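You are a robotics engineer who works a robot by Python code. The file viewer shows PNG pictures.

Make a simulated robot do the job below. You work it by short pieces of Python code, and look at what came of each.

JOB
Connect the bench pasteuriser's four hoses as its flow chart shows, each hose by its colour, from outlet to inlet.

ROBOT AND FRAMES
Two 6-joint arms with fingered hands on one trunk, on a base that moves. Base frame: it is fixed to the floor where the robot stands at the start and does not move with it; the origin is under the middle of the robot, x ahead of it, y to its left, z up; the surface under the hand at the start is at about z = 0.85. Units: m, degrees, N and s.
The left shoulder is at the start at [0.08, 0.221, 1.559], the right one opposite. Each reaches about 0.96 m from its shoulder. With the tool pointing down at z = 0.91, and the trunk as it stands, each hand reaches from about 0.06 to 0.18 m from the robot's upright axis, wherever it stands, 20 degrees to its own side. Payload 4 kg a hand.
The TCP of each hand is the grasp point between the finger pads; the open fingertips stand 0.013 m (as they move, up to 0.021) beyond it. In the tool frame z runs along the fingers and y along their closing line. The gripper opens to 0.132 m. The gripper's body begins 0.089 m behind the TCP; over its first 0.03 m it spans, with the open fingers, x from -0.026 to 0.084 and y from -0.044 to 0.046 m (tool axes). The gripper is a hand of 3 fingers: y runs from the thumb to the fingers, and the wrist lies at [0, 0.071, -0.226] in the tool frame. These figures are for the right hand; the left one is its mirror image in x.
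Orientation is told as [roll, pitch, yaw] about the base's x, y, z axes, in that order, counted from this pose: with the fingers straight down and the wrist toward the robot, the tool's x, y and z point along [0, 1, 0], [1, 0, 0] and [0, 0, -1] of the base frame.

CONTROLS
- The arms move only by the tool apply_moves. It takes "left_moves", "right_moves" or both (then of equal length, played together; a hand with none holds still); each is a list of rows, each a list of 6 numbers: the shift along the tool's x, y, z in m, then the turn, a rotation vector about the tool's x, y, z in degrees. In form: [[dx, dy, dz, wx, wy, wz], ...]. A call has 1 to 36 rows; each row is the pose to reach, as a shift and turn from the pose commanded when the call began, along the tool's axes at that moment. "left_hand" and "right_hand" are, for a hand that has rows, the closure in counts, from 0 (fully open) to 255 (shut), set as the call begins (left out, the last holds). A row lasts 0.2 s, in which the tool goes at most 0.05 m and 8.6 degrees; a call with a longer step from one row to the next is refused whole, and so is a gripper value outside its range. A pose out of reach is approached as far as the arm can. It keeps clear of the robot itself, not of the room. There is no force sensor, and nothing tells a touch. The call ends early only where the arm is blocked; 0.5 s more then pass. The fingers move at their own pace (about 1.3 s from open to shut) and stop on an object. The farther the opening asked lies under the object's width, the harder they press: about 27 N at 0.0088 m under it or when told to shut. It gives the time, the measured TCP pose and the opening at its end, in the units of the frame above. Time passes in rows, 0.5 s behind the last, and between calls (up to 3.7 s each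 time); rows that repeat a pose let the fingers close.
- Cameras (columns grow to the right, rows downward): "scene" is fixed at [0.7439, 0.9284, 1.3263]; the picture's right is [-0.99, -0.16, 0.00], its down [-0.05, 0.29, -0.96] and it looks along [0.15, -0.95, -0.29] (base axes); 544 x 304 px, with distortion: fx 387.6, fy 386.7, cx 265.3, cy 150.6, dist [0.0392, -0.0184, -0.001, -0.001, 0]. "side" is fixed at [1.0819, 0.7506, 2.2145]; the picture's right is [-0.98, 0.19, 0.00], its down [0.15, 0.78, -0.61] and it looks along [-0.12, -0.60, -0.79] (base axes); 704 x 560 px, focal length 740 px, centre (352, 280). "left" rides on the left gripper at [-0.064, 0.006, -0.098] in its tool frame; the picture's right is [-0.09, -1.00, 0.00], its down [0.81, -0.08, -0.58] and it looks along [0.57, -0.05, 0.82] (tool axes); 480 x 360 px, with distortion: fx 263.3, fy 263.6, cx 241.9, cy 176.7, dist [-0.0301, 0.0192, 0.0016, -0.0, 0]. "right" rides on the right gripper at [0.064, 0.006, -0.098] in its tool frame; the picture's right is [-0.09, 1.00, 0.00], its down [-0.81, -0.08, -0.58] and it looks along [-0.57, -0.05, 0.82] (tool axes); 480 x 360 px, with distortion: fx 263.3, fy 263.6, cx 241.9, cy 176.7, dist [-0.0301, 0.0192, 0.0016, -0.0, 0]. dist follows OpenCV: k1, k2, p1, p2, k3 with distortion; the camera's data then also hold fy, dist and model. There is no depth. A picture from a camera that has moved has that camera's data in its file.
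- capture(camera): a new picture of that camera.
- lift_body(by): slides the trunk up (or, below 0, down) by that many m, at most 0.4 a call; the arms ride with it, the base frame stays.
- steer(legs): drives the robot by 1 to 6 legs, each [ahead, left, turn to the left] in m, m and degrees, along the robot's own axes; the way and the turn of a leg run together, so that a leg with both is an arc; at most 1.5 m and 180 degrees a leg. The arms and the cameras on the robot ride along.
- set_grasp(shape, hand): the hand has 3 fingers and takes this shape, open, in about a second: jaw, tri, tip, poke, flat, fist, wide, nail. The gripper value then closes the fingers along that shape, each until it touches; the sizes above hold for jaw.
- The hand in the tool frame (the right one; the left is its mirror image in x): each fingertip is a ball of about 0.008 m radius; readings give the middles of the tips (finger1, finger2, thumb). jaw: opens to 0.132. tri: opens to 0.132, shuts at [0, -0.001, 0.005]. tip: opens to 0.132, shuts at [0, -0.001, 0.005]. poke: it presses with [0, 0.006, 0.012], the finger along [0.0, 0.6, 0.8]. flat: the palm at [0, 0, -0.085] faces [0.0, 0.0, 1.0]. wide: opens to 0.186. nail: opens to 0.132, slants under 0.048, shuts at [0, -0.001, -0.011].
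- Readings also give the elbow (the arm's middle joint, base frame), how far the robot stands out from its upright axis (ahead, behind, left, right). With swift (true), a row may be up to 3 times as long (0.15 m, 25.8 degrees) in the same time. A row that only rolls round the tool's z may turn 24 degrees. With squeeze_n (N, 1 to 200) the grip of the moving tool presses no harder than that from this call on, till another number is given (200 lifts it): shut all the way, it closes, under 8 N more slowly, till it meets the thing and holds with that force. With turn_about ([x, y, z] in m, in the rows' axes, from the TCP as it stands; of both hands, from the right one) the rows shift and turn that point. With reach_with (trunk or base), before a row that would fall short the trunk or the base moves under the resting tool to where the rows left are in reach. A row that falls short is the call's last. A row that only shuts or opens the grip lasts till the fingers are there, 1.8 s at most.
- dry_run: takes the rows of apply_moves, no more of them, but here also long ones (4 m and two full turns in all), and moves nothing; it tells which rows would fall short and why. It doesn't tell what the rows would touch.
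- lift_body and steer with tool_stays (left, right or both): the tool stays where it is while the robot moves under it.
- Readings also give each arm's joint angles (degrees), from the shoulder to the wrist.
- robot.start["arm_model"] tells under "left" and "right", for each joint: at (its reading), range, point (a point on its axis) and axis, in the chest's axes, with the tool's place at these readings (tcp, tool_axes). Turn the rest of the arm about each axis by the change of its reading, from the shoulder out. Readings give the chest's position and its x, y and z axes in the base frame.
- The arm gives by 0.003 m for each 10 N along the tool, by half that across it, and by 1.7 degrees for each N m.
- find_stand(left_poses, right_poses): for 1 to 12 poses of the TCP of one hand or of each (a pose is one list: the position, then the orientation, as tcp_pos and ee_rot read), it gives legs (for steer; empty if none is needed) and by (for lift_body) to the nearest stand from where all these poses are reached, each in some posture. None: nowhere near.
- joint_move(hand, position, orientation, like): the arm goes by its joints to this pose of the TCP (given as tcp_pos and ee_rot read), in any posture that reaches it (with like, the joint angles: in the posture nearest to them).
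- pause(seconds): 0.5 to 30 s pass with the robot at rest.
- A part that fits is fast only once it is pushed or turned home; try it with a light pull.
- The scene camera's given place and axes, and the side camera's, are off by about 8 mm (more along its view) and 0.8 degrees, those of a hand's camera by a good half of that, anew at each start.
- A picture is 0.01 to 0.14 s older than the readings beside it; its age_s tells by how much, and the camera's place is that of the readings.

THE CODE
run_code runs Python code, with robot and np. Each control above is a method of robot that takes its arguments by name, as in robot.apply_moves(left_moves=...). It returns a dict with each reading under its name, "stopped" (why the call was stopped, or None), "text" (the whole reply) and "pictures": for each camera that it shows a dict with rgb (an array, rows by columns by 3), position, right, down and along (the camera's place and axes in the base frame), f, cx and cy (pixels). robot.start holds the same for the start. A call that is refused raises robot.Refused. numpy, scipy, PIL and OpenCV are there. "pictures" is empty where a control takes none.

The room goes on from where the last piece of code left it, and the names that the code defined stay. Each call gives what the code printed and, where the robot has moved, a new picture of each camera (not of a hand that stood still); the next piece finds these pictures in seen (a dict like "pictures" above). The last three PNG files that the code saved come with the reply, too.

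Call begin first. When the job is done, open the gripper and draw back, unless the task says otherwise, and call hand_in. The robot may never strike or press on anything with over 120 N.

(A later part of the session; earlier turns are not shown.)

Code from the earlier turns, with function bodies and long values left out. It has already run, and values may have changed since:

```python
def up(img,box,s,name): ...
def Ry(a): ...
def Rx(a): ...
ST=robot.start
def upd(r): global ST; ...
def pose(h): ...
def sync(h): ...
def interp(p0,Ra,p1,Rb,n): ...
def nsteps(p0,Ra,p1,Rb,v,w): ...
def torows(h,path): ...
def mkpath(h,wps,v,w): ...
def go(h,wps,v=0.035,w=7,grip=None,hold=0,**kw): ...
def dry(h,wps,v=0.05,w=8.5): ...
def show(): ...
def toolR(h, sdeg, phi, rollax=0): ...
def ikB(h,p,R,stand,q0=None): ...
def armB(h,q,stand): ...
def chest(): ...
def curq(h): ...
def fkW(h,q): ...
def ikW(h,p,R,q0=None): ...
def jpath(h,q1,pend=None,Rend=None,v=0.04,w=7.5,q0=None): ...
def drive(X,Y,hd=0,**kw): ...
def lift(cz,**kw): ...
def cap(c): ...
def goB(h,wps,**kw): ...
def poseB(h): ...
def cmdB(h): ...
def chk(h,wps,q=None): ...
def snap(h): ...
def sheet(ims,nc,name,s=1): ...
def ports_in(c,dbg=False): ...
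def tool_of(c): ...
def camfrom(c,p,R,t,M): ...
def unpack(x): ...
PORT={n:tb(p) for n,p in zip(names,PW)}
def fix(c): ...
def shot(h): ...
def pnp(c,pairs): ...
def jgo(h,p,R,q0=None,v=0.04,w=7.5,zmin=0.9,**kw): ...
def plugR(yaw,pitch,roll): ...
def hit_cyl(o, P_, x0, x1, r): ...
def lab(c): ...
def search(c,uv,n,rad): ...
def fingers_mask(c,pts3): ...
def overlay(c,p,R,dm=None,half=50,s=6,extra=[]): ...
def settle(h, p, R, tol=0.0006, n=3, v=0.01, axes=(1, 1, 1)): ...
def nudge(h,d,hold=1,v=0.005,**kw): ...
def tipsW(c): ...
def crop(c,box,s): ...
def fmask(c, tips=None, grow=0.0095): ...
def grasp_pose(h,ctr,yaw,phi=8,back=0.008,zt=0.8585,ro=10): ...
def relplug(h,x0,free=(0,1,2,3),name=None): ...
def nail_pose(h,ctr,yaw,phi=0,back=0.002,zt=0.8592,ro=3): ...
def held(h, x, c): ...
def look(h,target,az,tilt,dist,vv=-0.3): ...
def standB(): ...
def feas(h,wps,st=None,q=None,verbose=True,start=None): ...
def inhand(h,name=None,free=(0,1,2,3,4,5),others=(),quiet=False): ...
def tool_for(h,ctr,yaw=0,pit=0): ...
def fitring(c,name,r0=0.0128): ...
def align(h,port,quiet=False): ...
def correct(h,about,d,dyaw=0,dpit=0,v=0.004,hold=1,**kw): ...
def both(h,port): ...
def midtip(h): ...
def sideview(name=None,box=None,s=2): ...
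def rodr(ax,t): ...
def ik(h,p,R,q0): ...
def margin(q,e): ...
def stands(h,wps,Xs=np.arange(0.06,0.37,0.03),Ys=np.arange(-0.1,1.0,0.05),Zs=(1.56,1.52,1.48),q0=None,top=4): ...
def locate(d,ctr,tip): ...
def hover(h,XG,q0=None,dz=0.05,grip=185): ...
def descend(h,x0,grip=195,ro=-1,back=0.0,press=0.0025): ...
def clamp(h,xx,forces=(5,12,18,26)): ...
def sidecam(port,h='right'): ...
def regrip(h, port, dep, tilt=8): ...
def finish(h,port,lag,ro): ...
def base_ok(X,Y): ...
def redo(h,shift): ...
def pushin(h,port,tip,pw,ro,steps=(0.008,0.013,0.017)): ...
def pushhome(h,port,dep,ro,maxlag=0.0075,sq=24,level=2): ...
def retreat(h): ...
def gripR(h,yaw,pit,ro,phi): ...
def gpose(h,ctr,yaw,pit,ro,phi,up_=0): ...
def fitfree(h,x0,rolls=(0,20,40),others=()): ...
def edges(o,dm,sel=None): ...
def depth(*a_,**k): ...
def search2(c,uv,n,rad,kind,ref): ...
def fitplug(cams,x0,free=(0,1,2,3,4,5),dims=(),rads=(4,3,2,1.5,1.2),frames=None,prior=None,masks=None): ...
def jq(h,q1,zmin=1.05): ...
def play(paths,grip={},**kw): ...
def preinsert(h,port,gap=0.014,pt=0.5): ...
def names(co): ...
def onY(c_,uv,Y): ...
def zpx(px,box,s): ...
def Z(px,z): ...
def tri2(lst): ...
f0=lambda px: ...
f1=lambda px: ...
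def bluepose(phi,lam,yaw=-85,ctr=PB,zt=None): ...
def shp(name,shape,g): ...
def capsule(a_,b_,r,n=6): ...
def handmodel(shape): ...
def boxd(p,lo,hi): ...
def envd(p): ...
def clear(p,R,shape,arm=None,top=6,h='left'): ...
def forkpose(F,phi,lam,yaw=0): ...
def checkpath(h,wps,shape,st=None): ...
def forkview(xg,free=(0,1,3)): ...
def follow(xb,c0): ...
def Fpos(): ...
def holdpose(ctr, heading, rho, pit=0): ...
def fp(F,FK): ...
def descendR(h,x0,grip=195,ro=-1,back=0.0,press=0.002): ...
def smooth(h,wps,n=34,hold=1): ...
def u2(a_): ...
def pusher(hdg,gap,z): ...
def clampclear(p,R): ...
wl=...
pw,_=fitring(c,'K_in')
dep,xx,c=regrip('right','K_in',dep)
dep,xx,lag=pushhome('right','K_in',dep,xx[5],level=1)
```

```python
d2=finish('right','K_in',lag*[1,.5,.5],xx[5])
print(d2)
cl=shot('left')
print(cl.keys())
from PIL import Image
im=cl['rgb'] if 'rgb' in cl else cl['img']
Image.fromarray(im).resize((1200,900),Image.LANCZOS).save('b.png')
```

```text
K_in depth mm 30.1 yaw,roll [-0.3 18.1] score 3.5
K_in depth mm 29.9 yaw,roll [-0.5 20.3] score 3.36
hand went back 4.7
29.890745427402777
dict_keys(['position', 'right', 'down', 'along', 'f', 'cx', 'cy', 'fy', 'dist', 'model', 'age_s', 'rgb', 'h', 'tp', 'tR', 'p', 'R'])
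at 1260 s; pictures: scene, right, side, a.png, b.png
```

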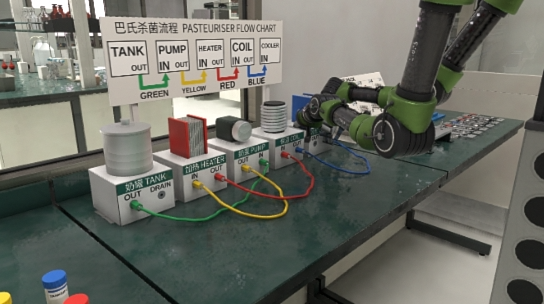

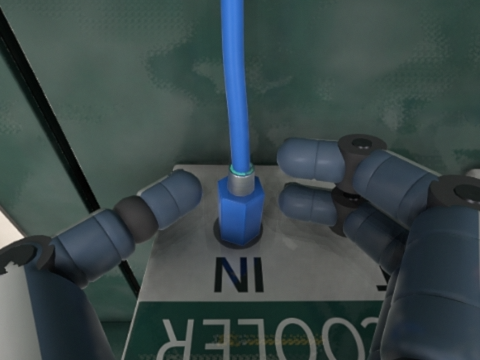

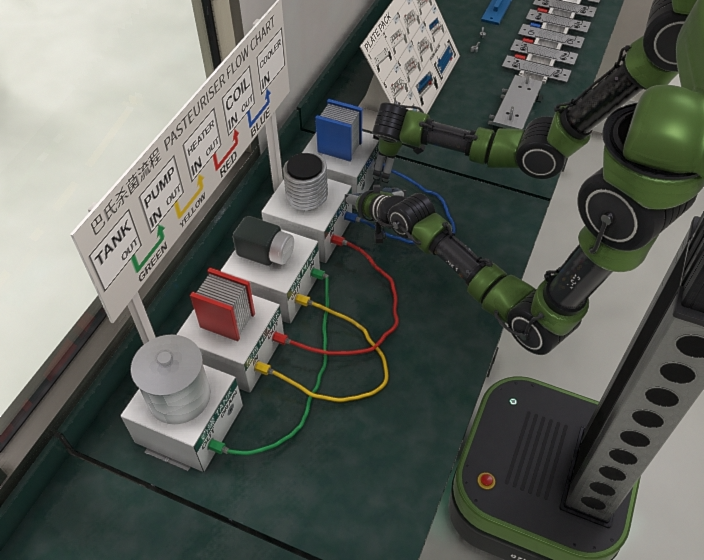

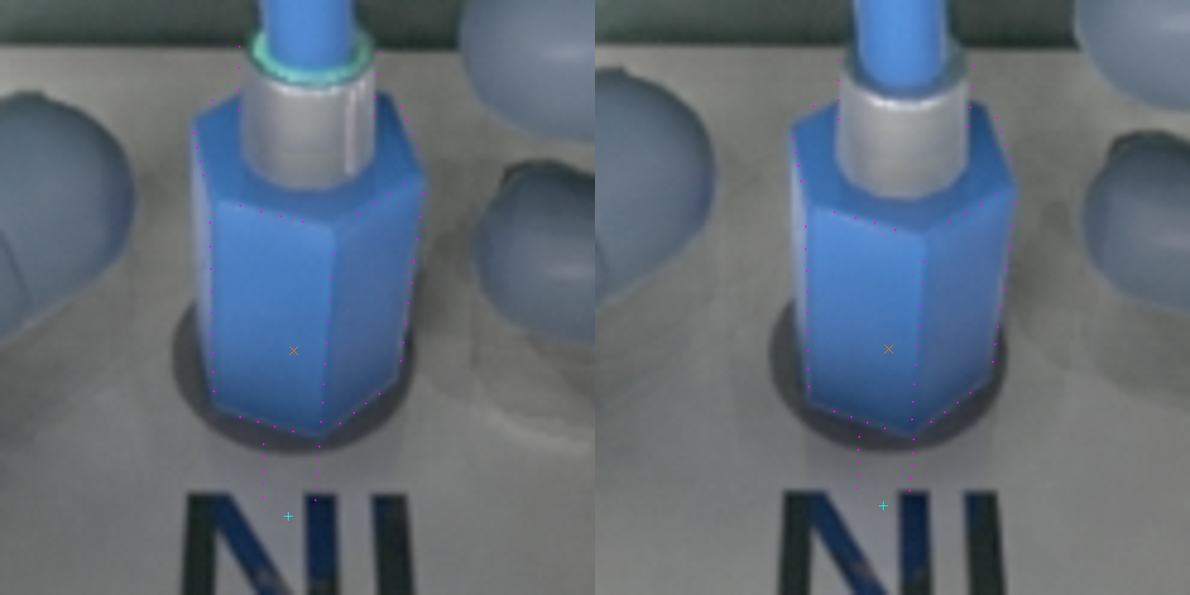

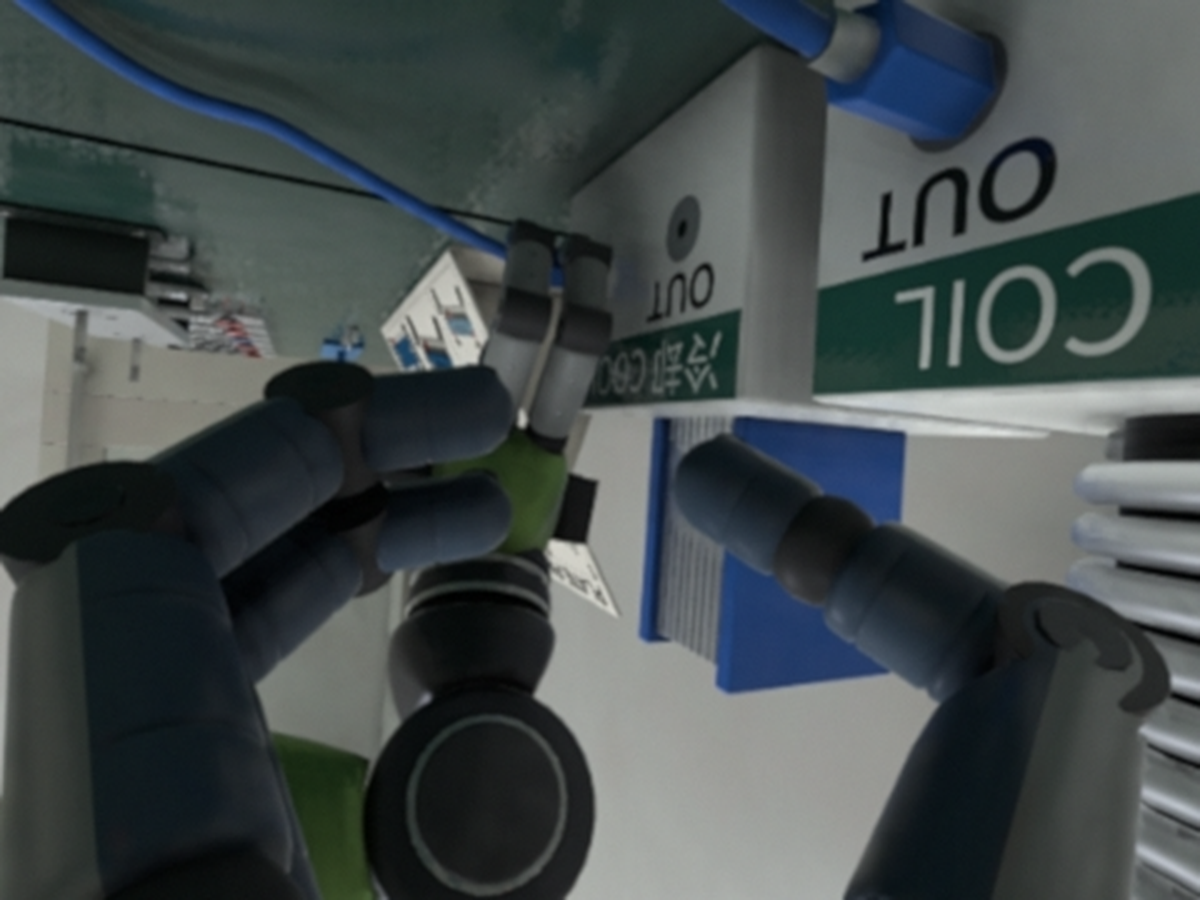

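```python
h='right'
nudge(h,[0,0,0],hold=2,**{h+'_hand':185})
pc,Rc_=cmdB(h)
goB(h,[(pc+[-0.006,0,0.004],Rc_),(pc+[-0.02,0,0.045],Rc_)],v=0.012)
cl=shot('left')
up(cl['rgb'],(150,50,330,185),6,'b.png')
print(wl, cmdB('right'))
```

```text
[(array([0.82, 0.4 , 1.07]), array([[ 0.8138, -0.342 ,  0.4698],
       [-0.2962, -0.9397, -0.171 ],
       [ 0.5   ,  0.    , -0.866 ]])), (array([0.86, 0.22, 1.03]), array([[ 0.4973, -0.7431,  0.4477],
       [-0.5523, -0.6691, -0.4973],
       [ 0.6691,  0.    , -0.7431]])), (array([0.9  , 0.1  , 0.978]), array([[ 0.2149, -0.9272,  0.3069],
       [-0.5318, -0.3746, -0.7595],
       [ 0.8192,  0.    , -0.5736]]))] (array([ 0.9229, -0.0712,  0.9338]), array([[-0.9851, -0.1182,  0.125 ],
       [-0.1169,  0.993 ,  0.0174],
       [-0.1262,  0.0025, -0.992 ]]))
at 1263 s; pictures: scene, right, side, b.png
```

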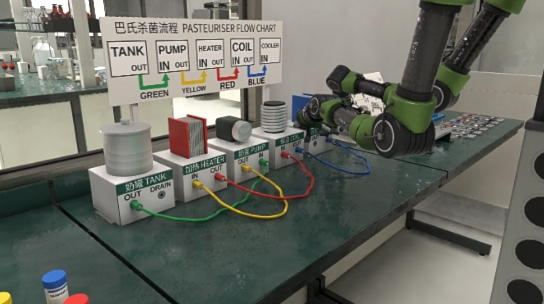

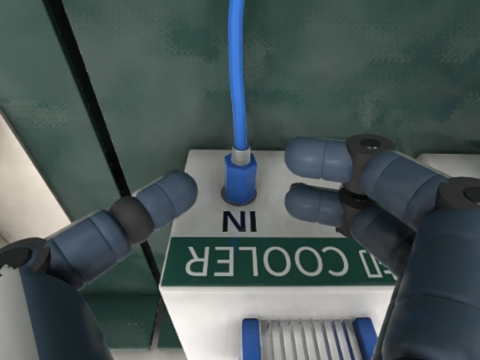

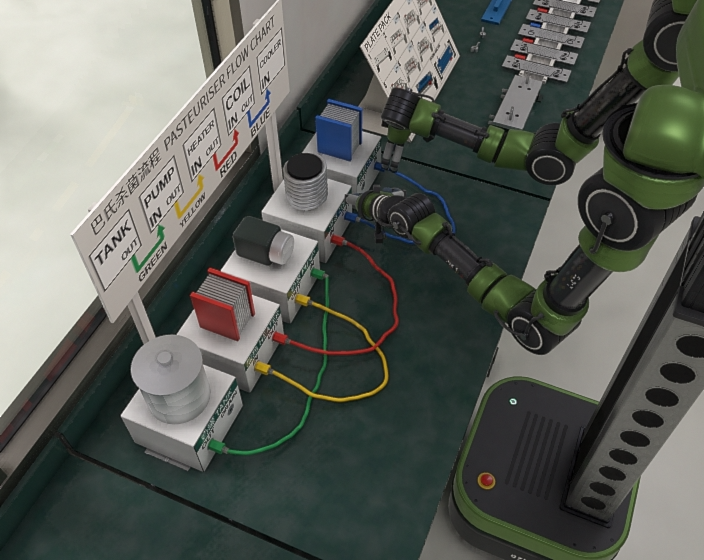

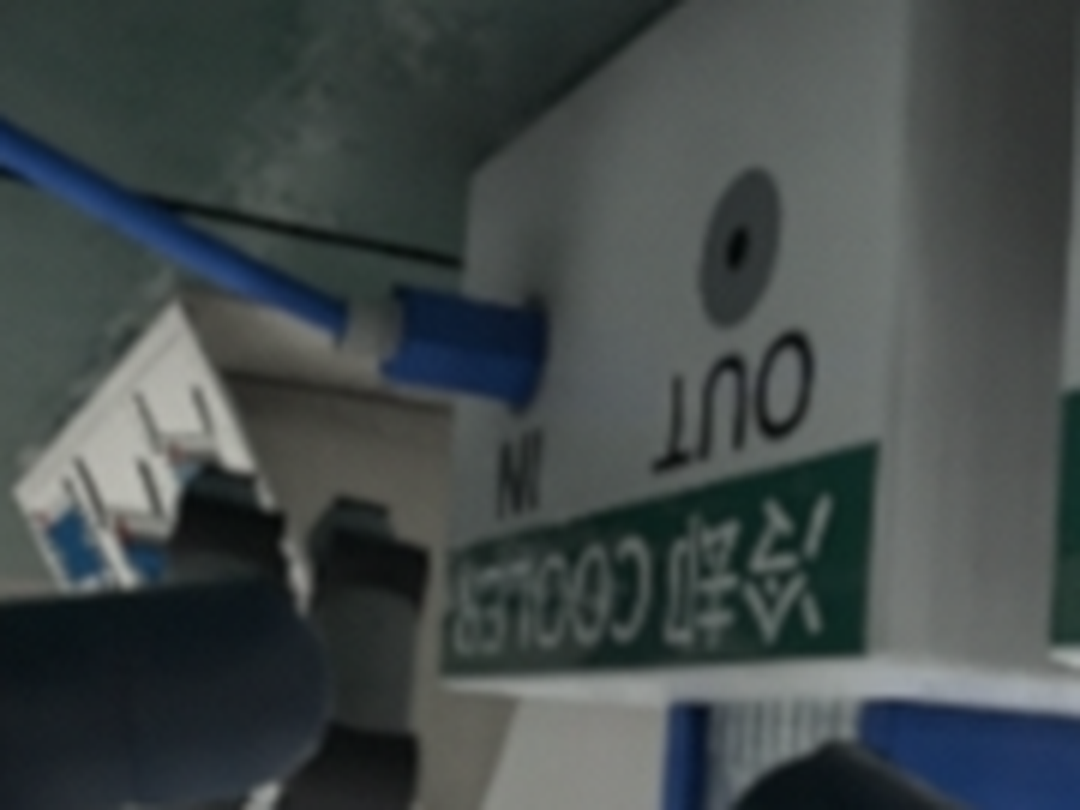

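```python
goB('left',[wl[1]],v=0.04,w=8)
c1=shot('left')
goB('left',[wl[0]],v=0.04,w=8)
c2=shot('left')
pc,Rc_=cmdB('right')
w=[(np.array([0.86,pc[1],1.0]),toolR('right',0,25))]
print(feas('right',w)[0])
goB('right',w,v=0.03)
print(poseB('right'),poseB('left'))
sheet([np.ascontiguousarray(c1['rgb'][::-1,::-1]),np.ascontiguousarray(c2['rgb'][::-1,::-1])],2,'b.png',1.5)
```

```text
right [ 0.31  0.2  -0.35  1.48] [ 0.86   -0.0712  1.    ] [ -3.   2.   0. 111. -41. -90. -86.] 0.0 True
True
(array([ 0.8596, -0.0729,  0.9987]), array([[-0.907 ,  0.001 ,  0.421 ],
       [ 0.0016,  1.    ,  0.0012],
       [-0.421 ,  0.0017, -0.907 ]])) (array([0.8207, 0.397 , 1.0728]), array([[ 0.8113, -0.3446,  0.4724],
       [-0.3006, -0.9388, -0.1685],
       [ 0.5015, -0.0052, -0.8651]]))
at 1268 s; pictures: scene, right, left, side, b.png
```

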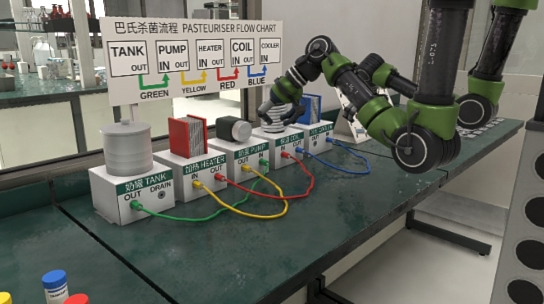

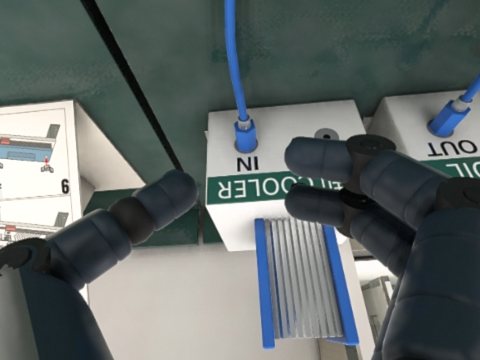

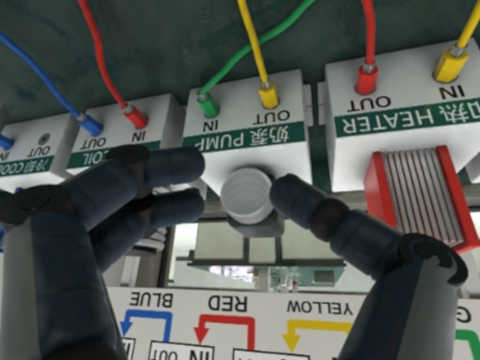

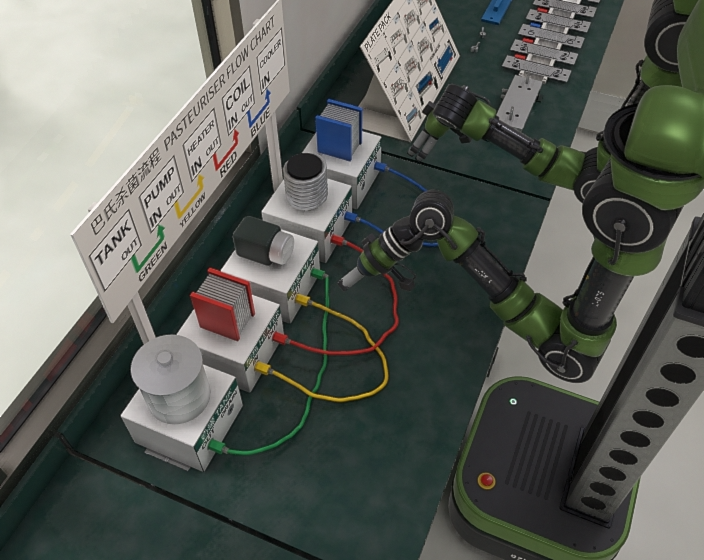

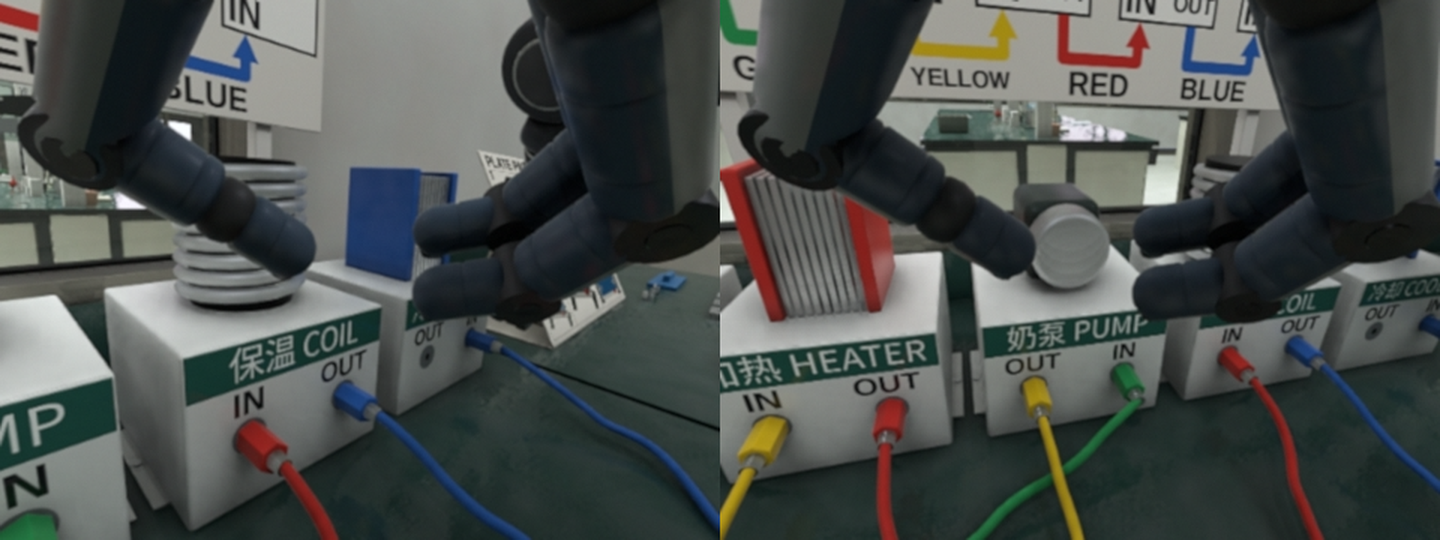

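```python
wL=[(np.array([0.80,0.57,1.09]),toolR('left',0,30))]
wR=[(np.array([0.78,-0.15,1.10]),toolR('right',5,28))]
print(feas('left',wL)[0],feas('right',wR)[0])
goB('left',wL,v=0.05,w=8)
goB('right',wR,v=0.05,w=8)
c1=shot('left');c2=shot('right')
sheet([np.ascontiguousarray(c1['rgb'][::-1,::-1]),np.ascontiguousarray(c2['rgb'][::-1,::-1])],2,'b.png',1.6)
```

```text
left [ 0.31  0.2  -0.35  1.48] [0.8  0.57 1.09] [  15.   -3.    0.  131.  -32.  -89. -104.] 0.0 True
right [ 0.31  0.2  -0.35  1.48] [ 0.78 -0.15  1.1 ] [  13.   -5.    0.  135.  -30.  -91. -110.] 0.0 True
True True
at 1272 s; pictures: scene, right, left, side, b.png
```

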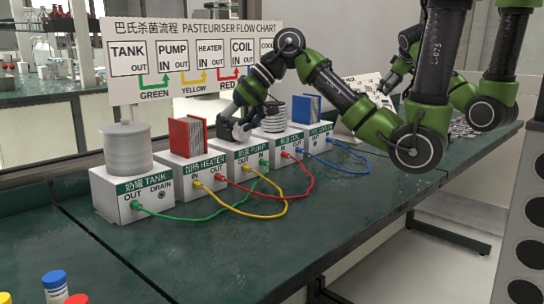

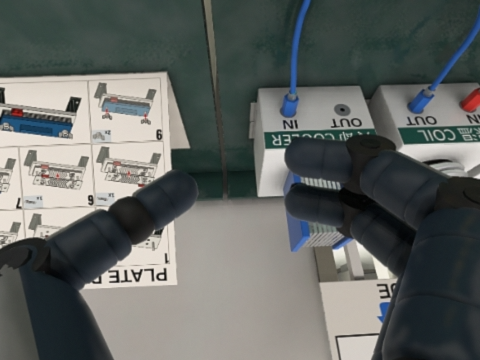

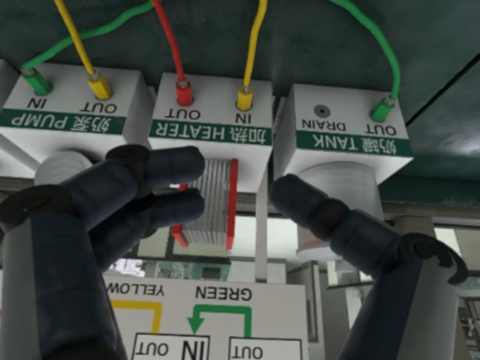

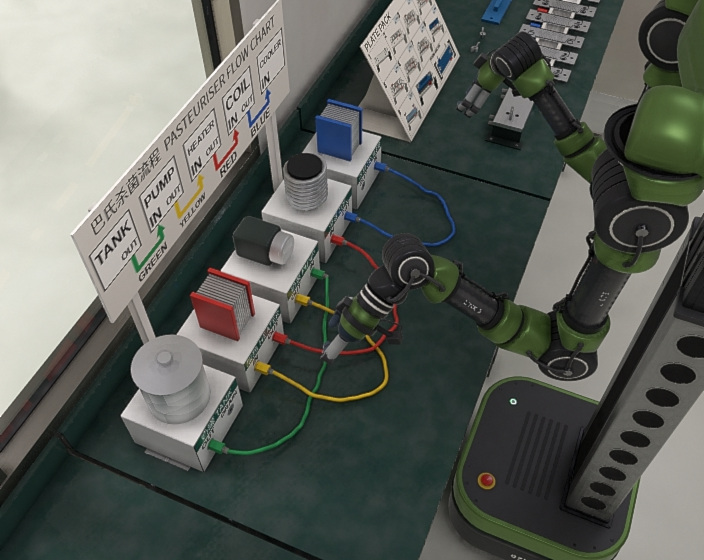

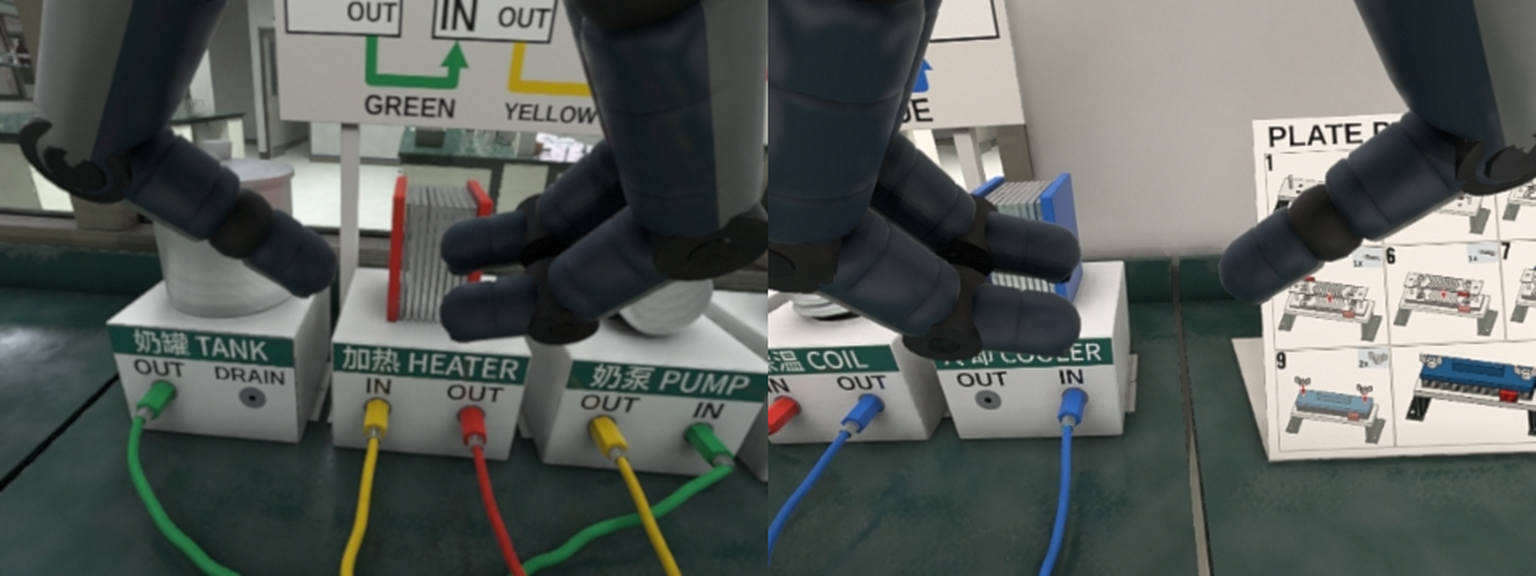

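```python
print(PORT)
sideview('b.png',(180,140,480,480),3)
```

```text
{'T_out': array([0.9699, 0.7679, 0.8999]), 'T_drain': array([0.97  , 0.6878, 0.8999]), 'H_in': array([0.9699, 0.5778, 0.8999]), 'H_out': array([0.9696, 0.4979, 0.9   ]), 'P_out': array([0.9697, 0.3881, 0.8999]), 'P_in': array([0.9698, 0.3082, 0.8999]), 'C_in': array([0.9696, 0.1984, 0.9   ]), 'C_out': array([0.9698, 0.1187, 0.9   ]), 'K_out': array([0.9699, 0.0093, 0.8999]), 'K_in': array([ 0.97  , -0.0701,  0.8999])}
at 1272 s; pictures: b.png
```

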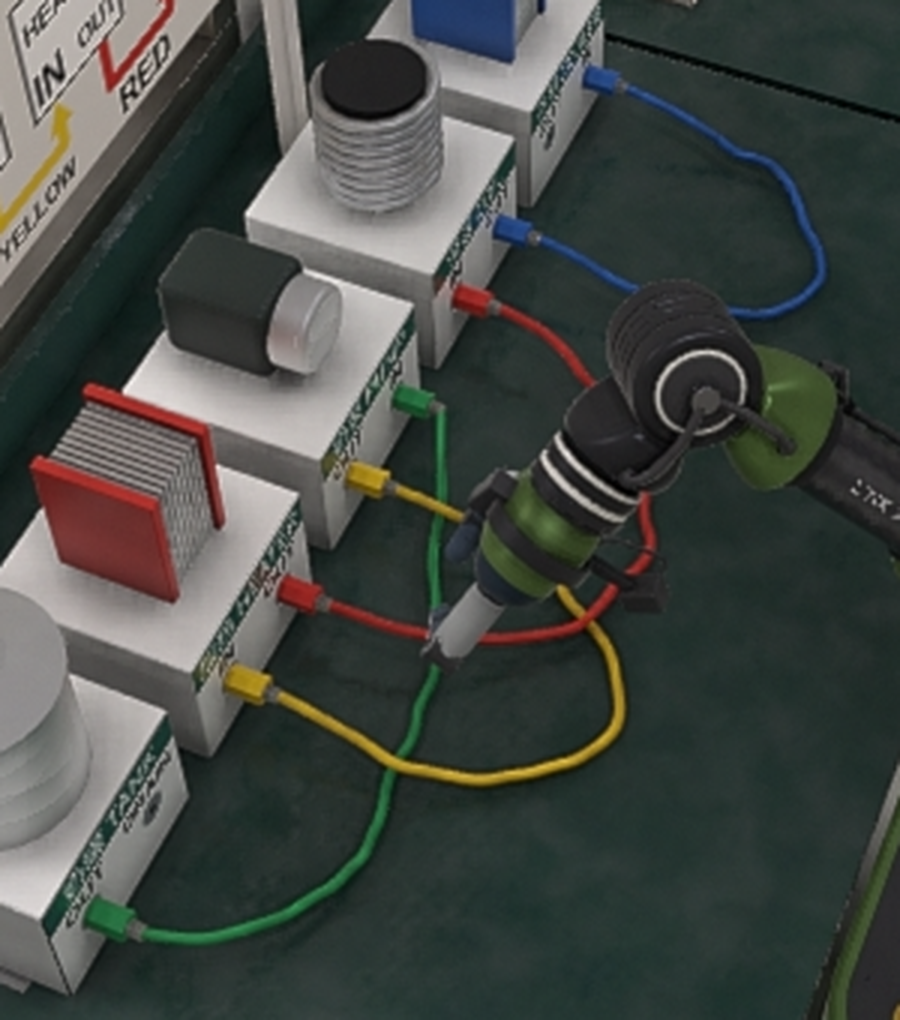

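```python
for Y in (0.768,0.578,0.498,0.388,0.308):
    print(feas('left',[(np.array([0.905,Y,0.965]),toolR('left',0,10))])[0])
```

```text
left [ 0.31  0.2  -0.35  1.48] [0.905 0.768 0.965] [  30.   28.    0.   72.  -31.  -72. -114.] 0.0 True
True
left [ 0.31  0.2  -0.35  1.48] [0.905 0.578 0.965] [  11.   17.    0.   88.  -38.  -88. -101.] 0.0 True
True
left [ 0.31  0.2  -0.35  1.48] [0.905 0.498 0.965] [  1.  16.   0.  90. -40. -94. -94.] 0.0 True
True
left [ 0.31  0.2  -0.35  1.48] [0.905 0.388 0.965] [ -12.   17.    0.   87.  -42. -102.  -84.] 0.0 True
True
left [ 0.31  0.2  -0.35  1.48] [0.905 0.308 0.965] [ -21.   21.    0.   82.  -42. -106.  -76.] 0.0 True
True
at 1272 s; pictures: none, as the robot has not moved
```

```python
ovs=[]
Rv=toolR('left',0,10)
goB('left',[(np.array([0.86,0.768,1.03]),toolR('left',0,18))],v=0.05,w=8)
for port in ('T_out','H_in','H_out','P_out','P_in'):
    goB('left',[(np.array([0.905,PORT[port][1],0.965]),Rv)],v=0.035,w=8,hold=2)
    try:
        d_,xx_,c_=depth('left',port,guess=(0.024,0.027,0.03),roll=(-20,0,20)); ovs.append(c_['ov'])
    except Exception as e: print(port,'fit failed',e)
goB('left',[(np.array([0.86,0.36,1.03]),toolR('left',0,18))],v=0.04,w=8)
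sheet(ovs,3,'a.png',0.65)
```

```text
T_out depth mm 29.7 yaw,roll [  0.9 -22.3] score 3.15
H_in depth mm 29.5 yaw,roll [ -0.7 -29.5] score 3.94
H_out depth mm 29.9 yaw,roll [-0.3 21.8] score 3.63
P_out depth mm 29.8 yaw,roll [  0.1 -27.2] score 4.09
P_in depth mm 29.8 yaw,roll [  1.2 -19.6] score 3.12
at 1285 s; pictures: scene, left, side, a.png
```

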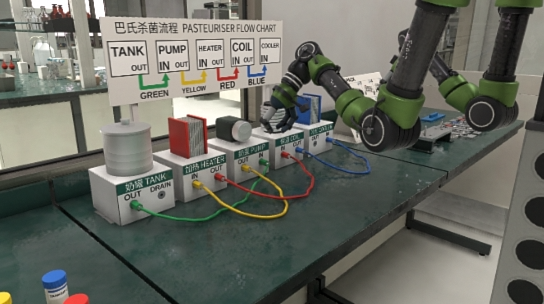

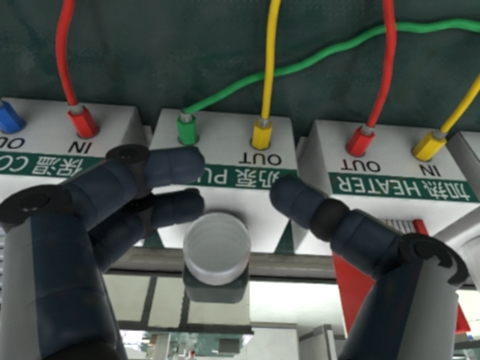

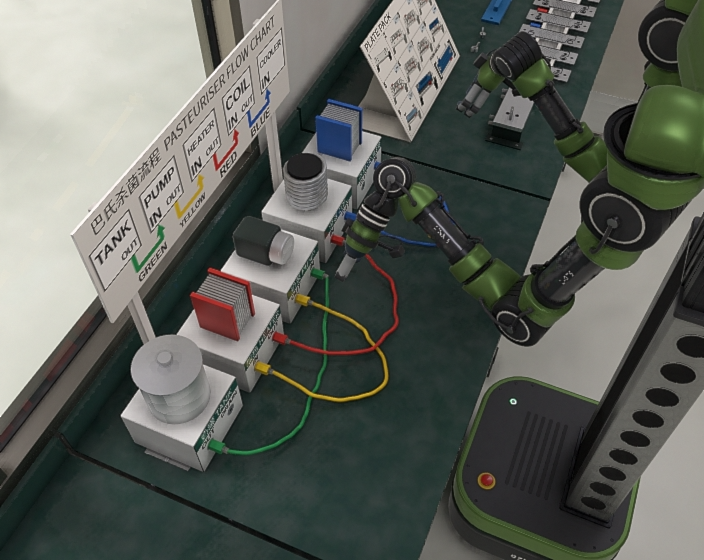

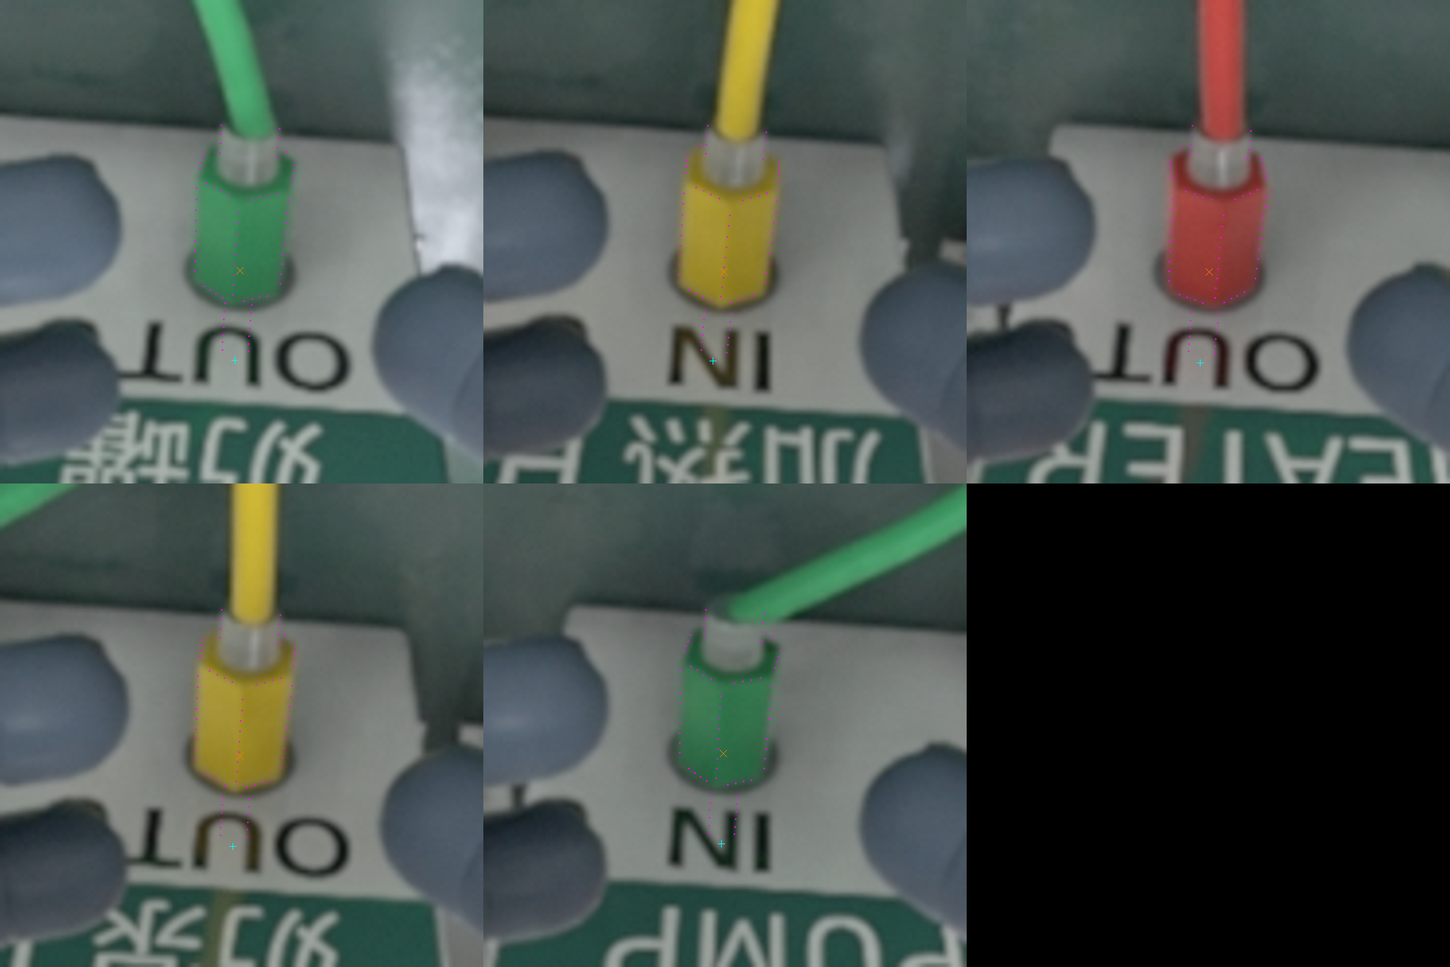

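```python
goB('left',[(np.array([0.786,0.571,1.10]),toolR('left',-10,30))],v=0.05,w=8)
Rv=toolR('right',0,10);ovs=[]
ok=all(feas('right',[(np.array([0.905,PORT[p_][1],0.965]),Rv)])[0] for p_ in ('K_in','C_out','C_in'))
print(ok)
if ok:
    goB('right',[(np.array([0.86,-0.07,1.03]),toolR('right',0,18))],v=0.05,w=8)
    for port in ('K_in','C_out','C_in'):
        goB('right',[(np.array([0.905,PORT[port][1],0.965]),Rv)],v=0.035,w=8,hold=2)
        try:
            d_,xx_,c_=depth('right',port,guess=(0.024,0.027,0.03),roll=(-20,0,20)); ovs.append(c_['ov'])
        except Exception as e: print(port,'fit failed',e)
    goB('right',[(np.array([0.86,0.10,1.03]),toolR('right',0,18))],v=0.04,w=8)
    sheet(ovs,3,'a.png',0.65)
```

```text
right [ 0.31  0.2  -0.35  1.48] [ 0.905  -0.0701  0.965 ] [ -3.  16.   0.  89. -41. -96. -92.] 0.0 True
right [ 0.31  0.2  -0.35  1.48] [0.905  0.1187 0.965 ] [ -24.   23.    0.   79.  -42. -107.  -74.] 0.0 True
right [ 0.31  0.2  -0.35  1.48] [0.905  0.1984 0.965 ] [ -31.   29.    0.   69.  -41. -109.  -65.] 0.0 True
True
K_in depth mm 29.8 yaw,roll [-1.1 20.1] score 3.81
C_out depth mm 29.9 yaw,roll [ -0.1 -39.6] score 3.65
C_in depth mm 29.6 yaw,roll [  0.5 -20.6] score 5.1
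at 1296 s; pictures: scene, right, left, side, a.png
```

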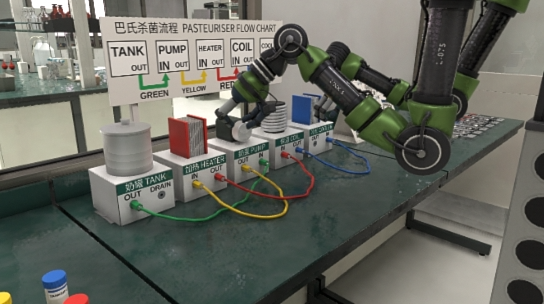

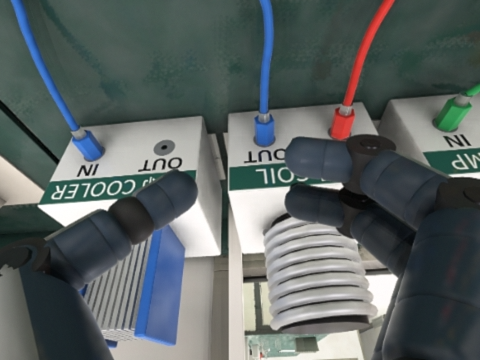

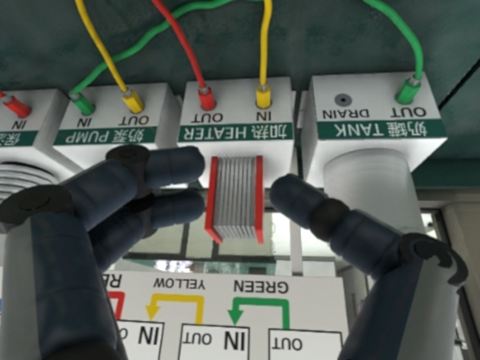

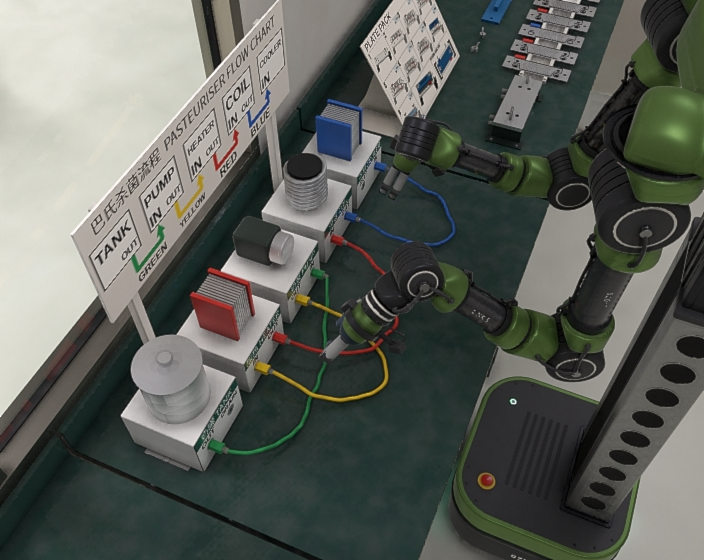

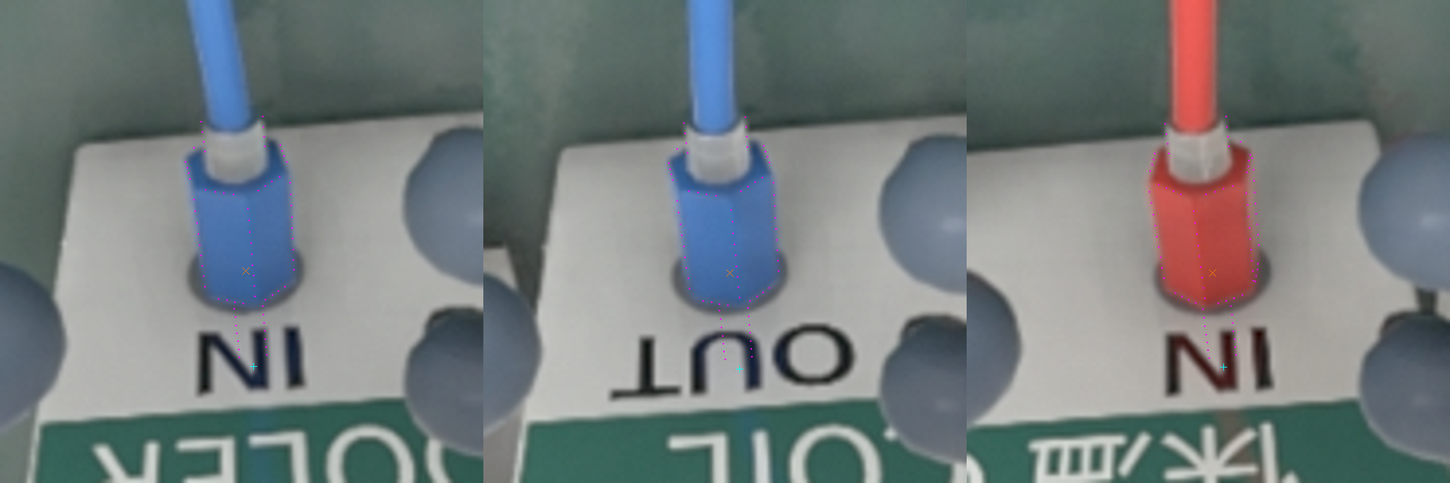

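```python
goB('right',[(np.array([0.776,-0.19,1.10]),toolR('right',10,28))],v=0.05,w=8)
nudge('right',[0,0,0],hold=6,right_hand=0)
nudge('left',[0,0,0],hold=6,left_hand=0)
r_=drive(0.10,0.2)
print(standB(), ST['left_opening'],ST['right_opening'],ST.get('stopped'))
print(poseB('left')[0],poseB('right')[0])
robot.pause(seconds=3)
cs=robot.capture(camera='scene')['pictures']['scene']
up(cs['rgb'],(80,10,400,250),4,'a.png')
sideview('b.png',(60,0,620,500),2)
s0=robot.start['pictures']['side']['rgb'];s1=robot.capture(camera='side')['pictures']['side']['rgb']
sheet([s0,s1],2,'c.png',1.1)
```

```text
(np.float64(0.10201248123344656), np.float64(0.1994061776189386), np.float64(-0.25483179450745297), 1.4824) 0.1314 0.1305 None
[0.5805 0.5664 1.1001] [ 0.5671 -0.192   1.1012]
at 1309 s; pictures: scene, right, left, side, a.png, b.png, c.png
```

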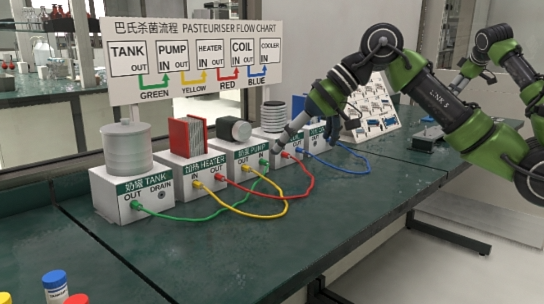

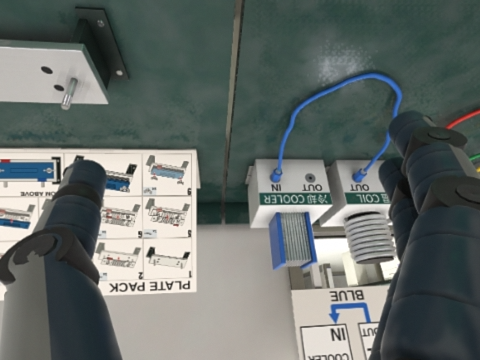

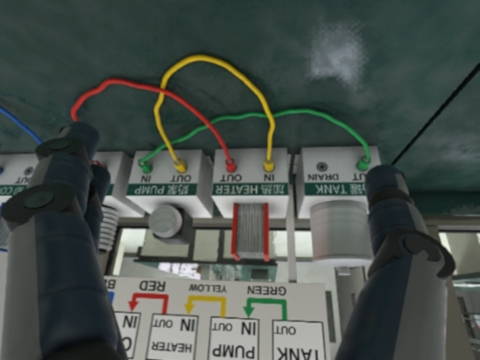

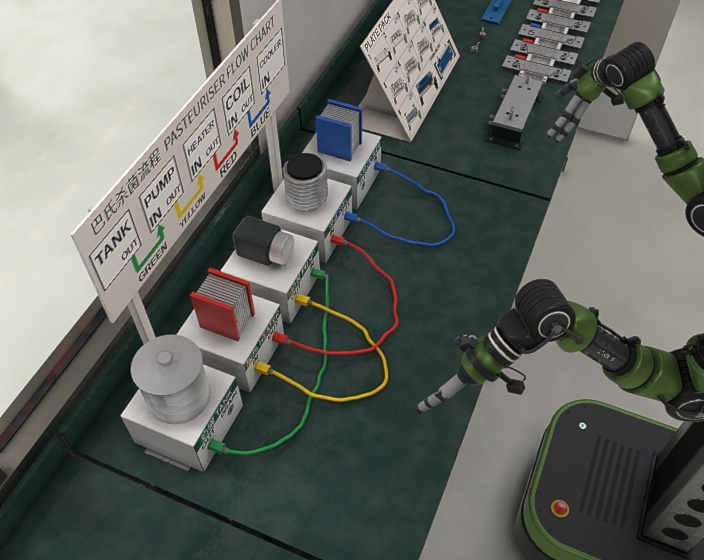

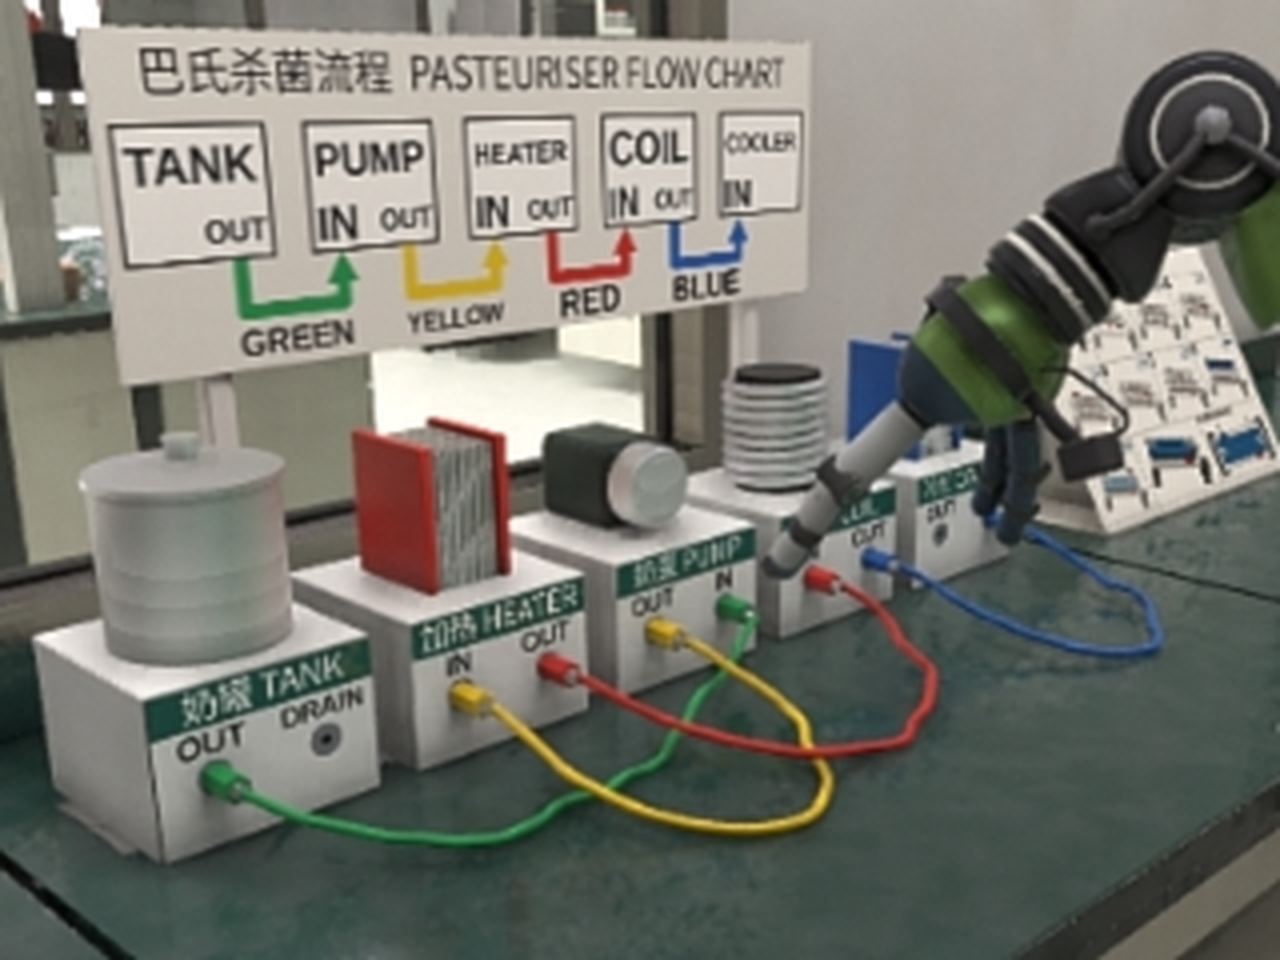

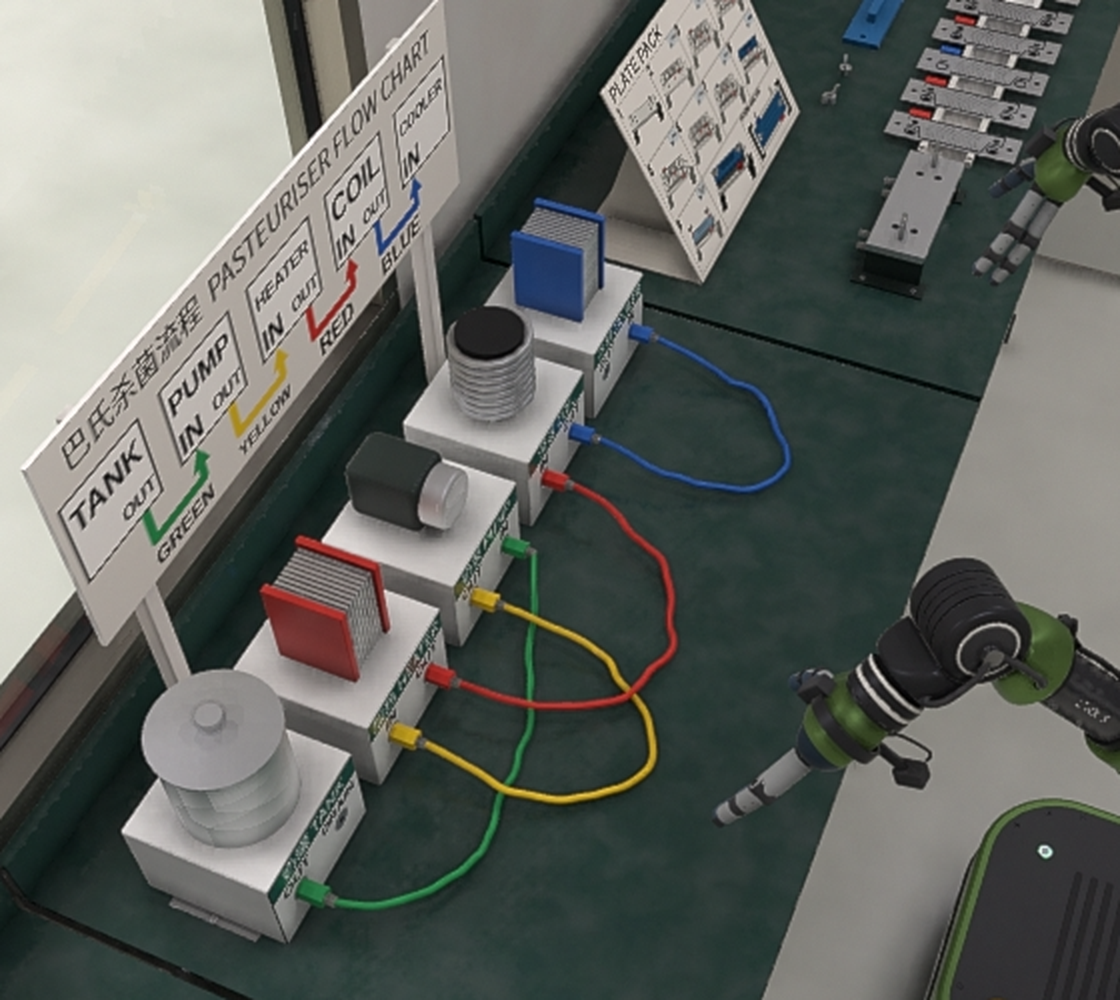

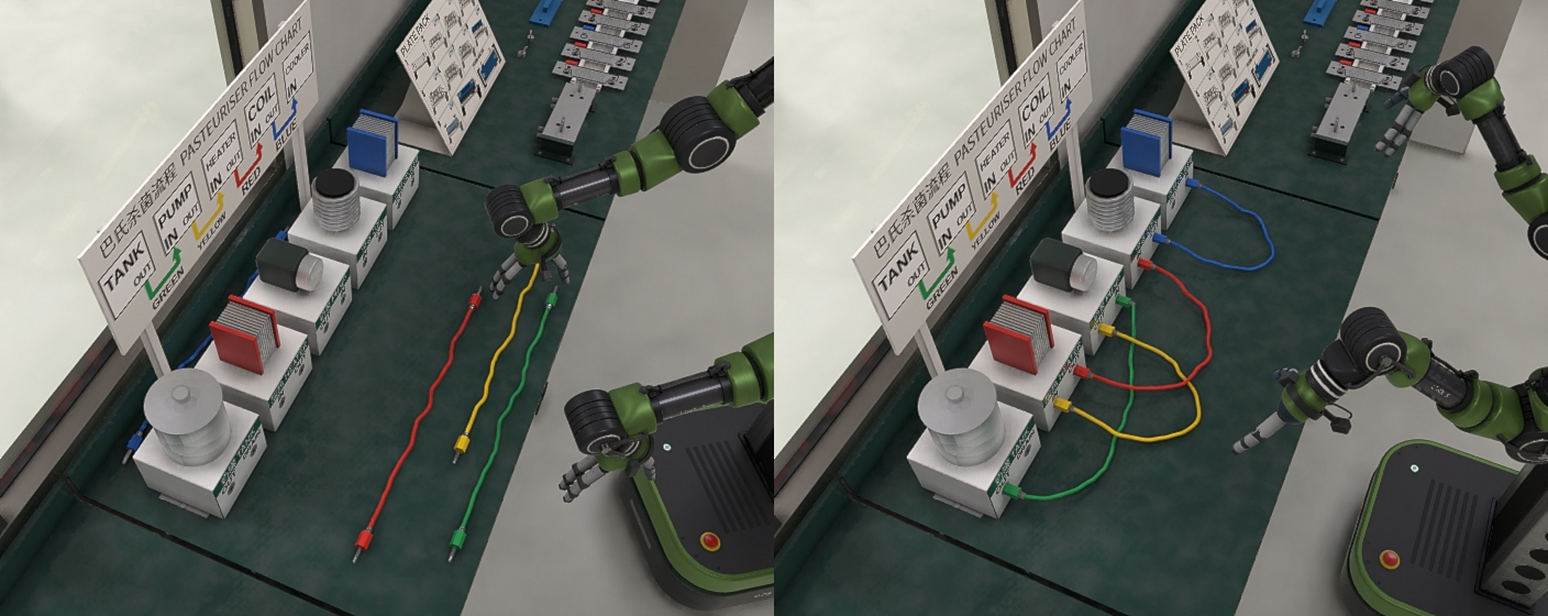

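Request:
hand_in()

```text
Handed in.
```

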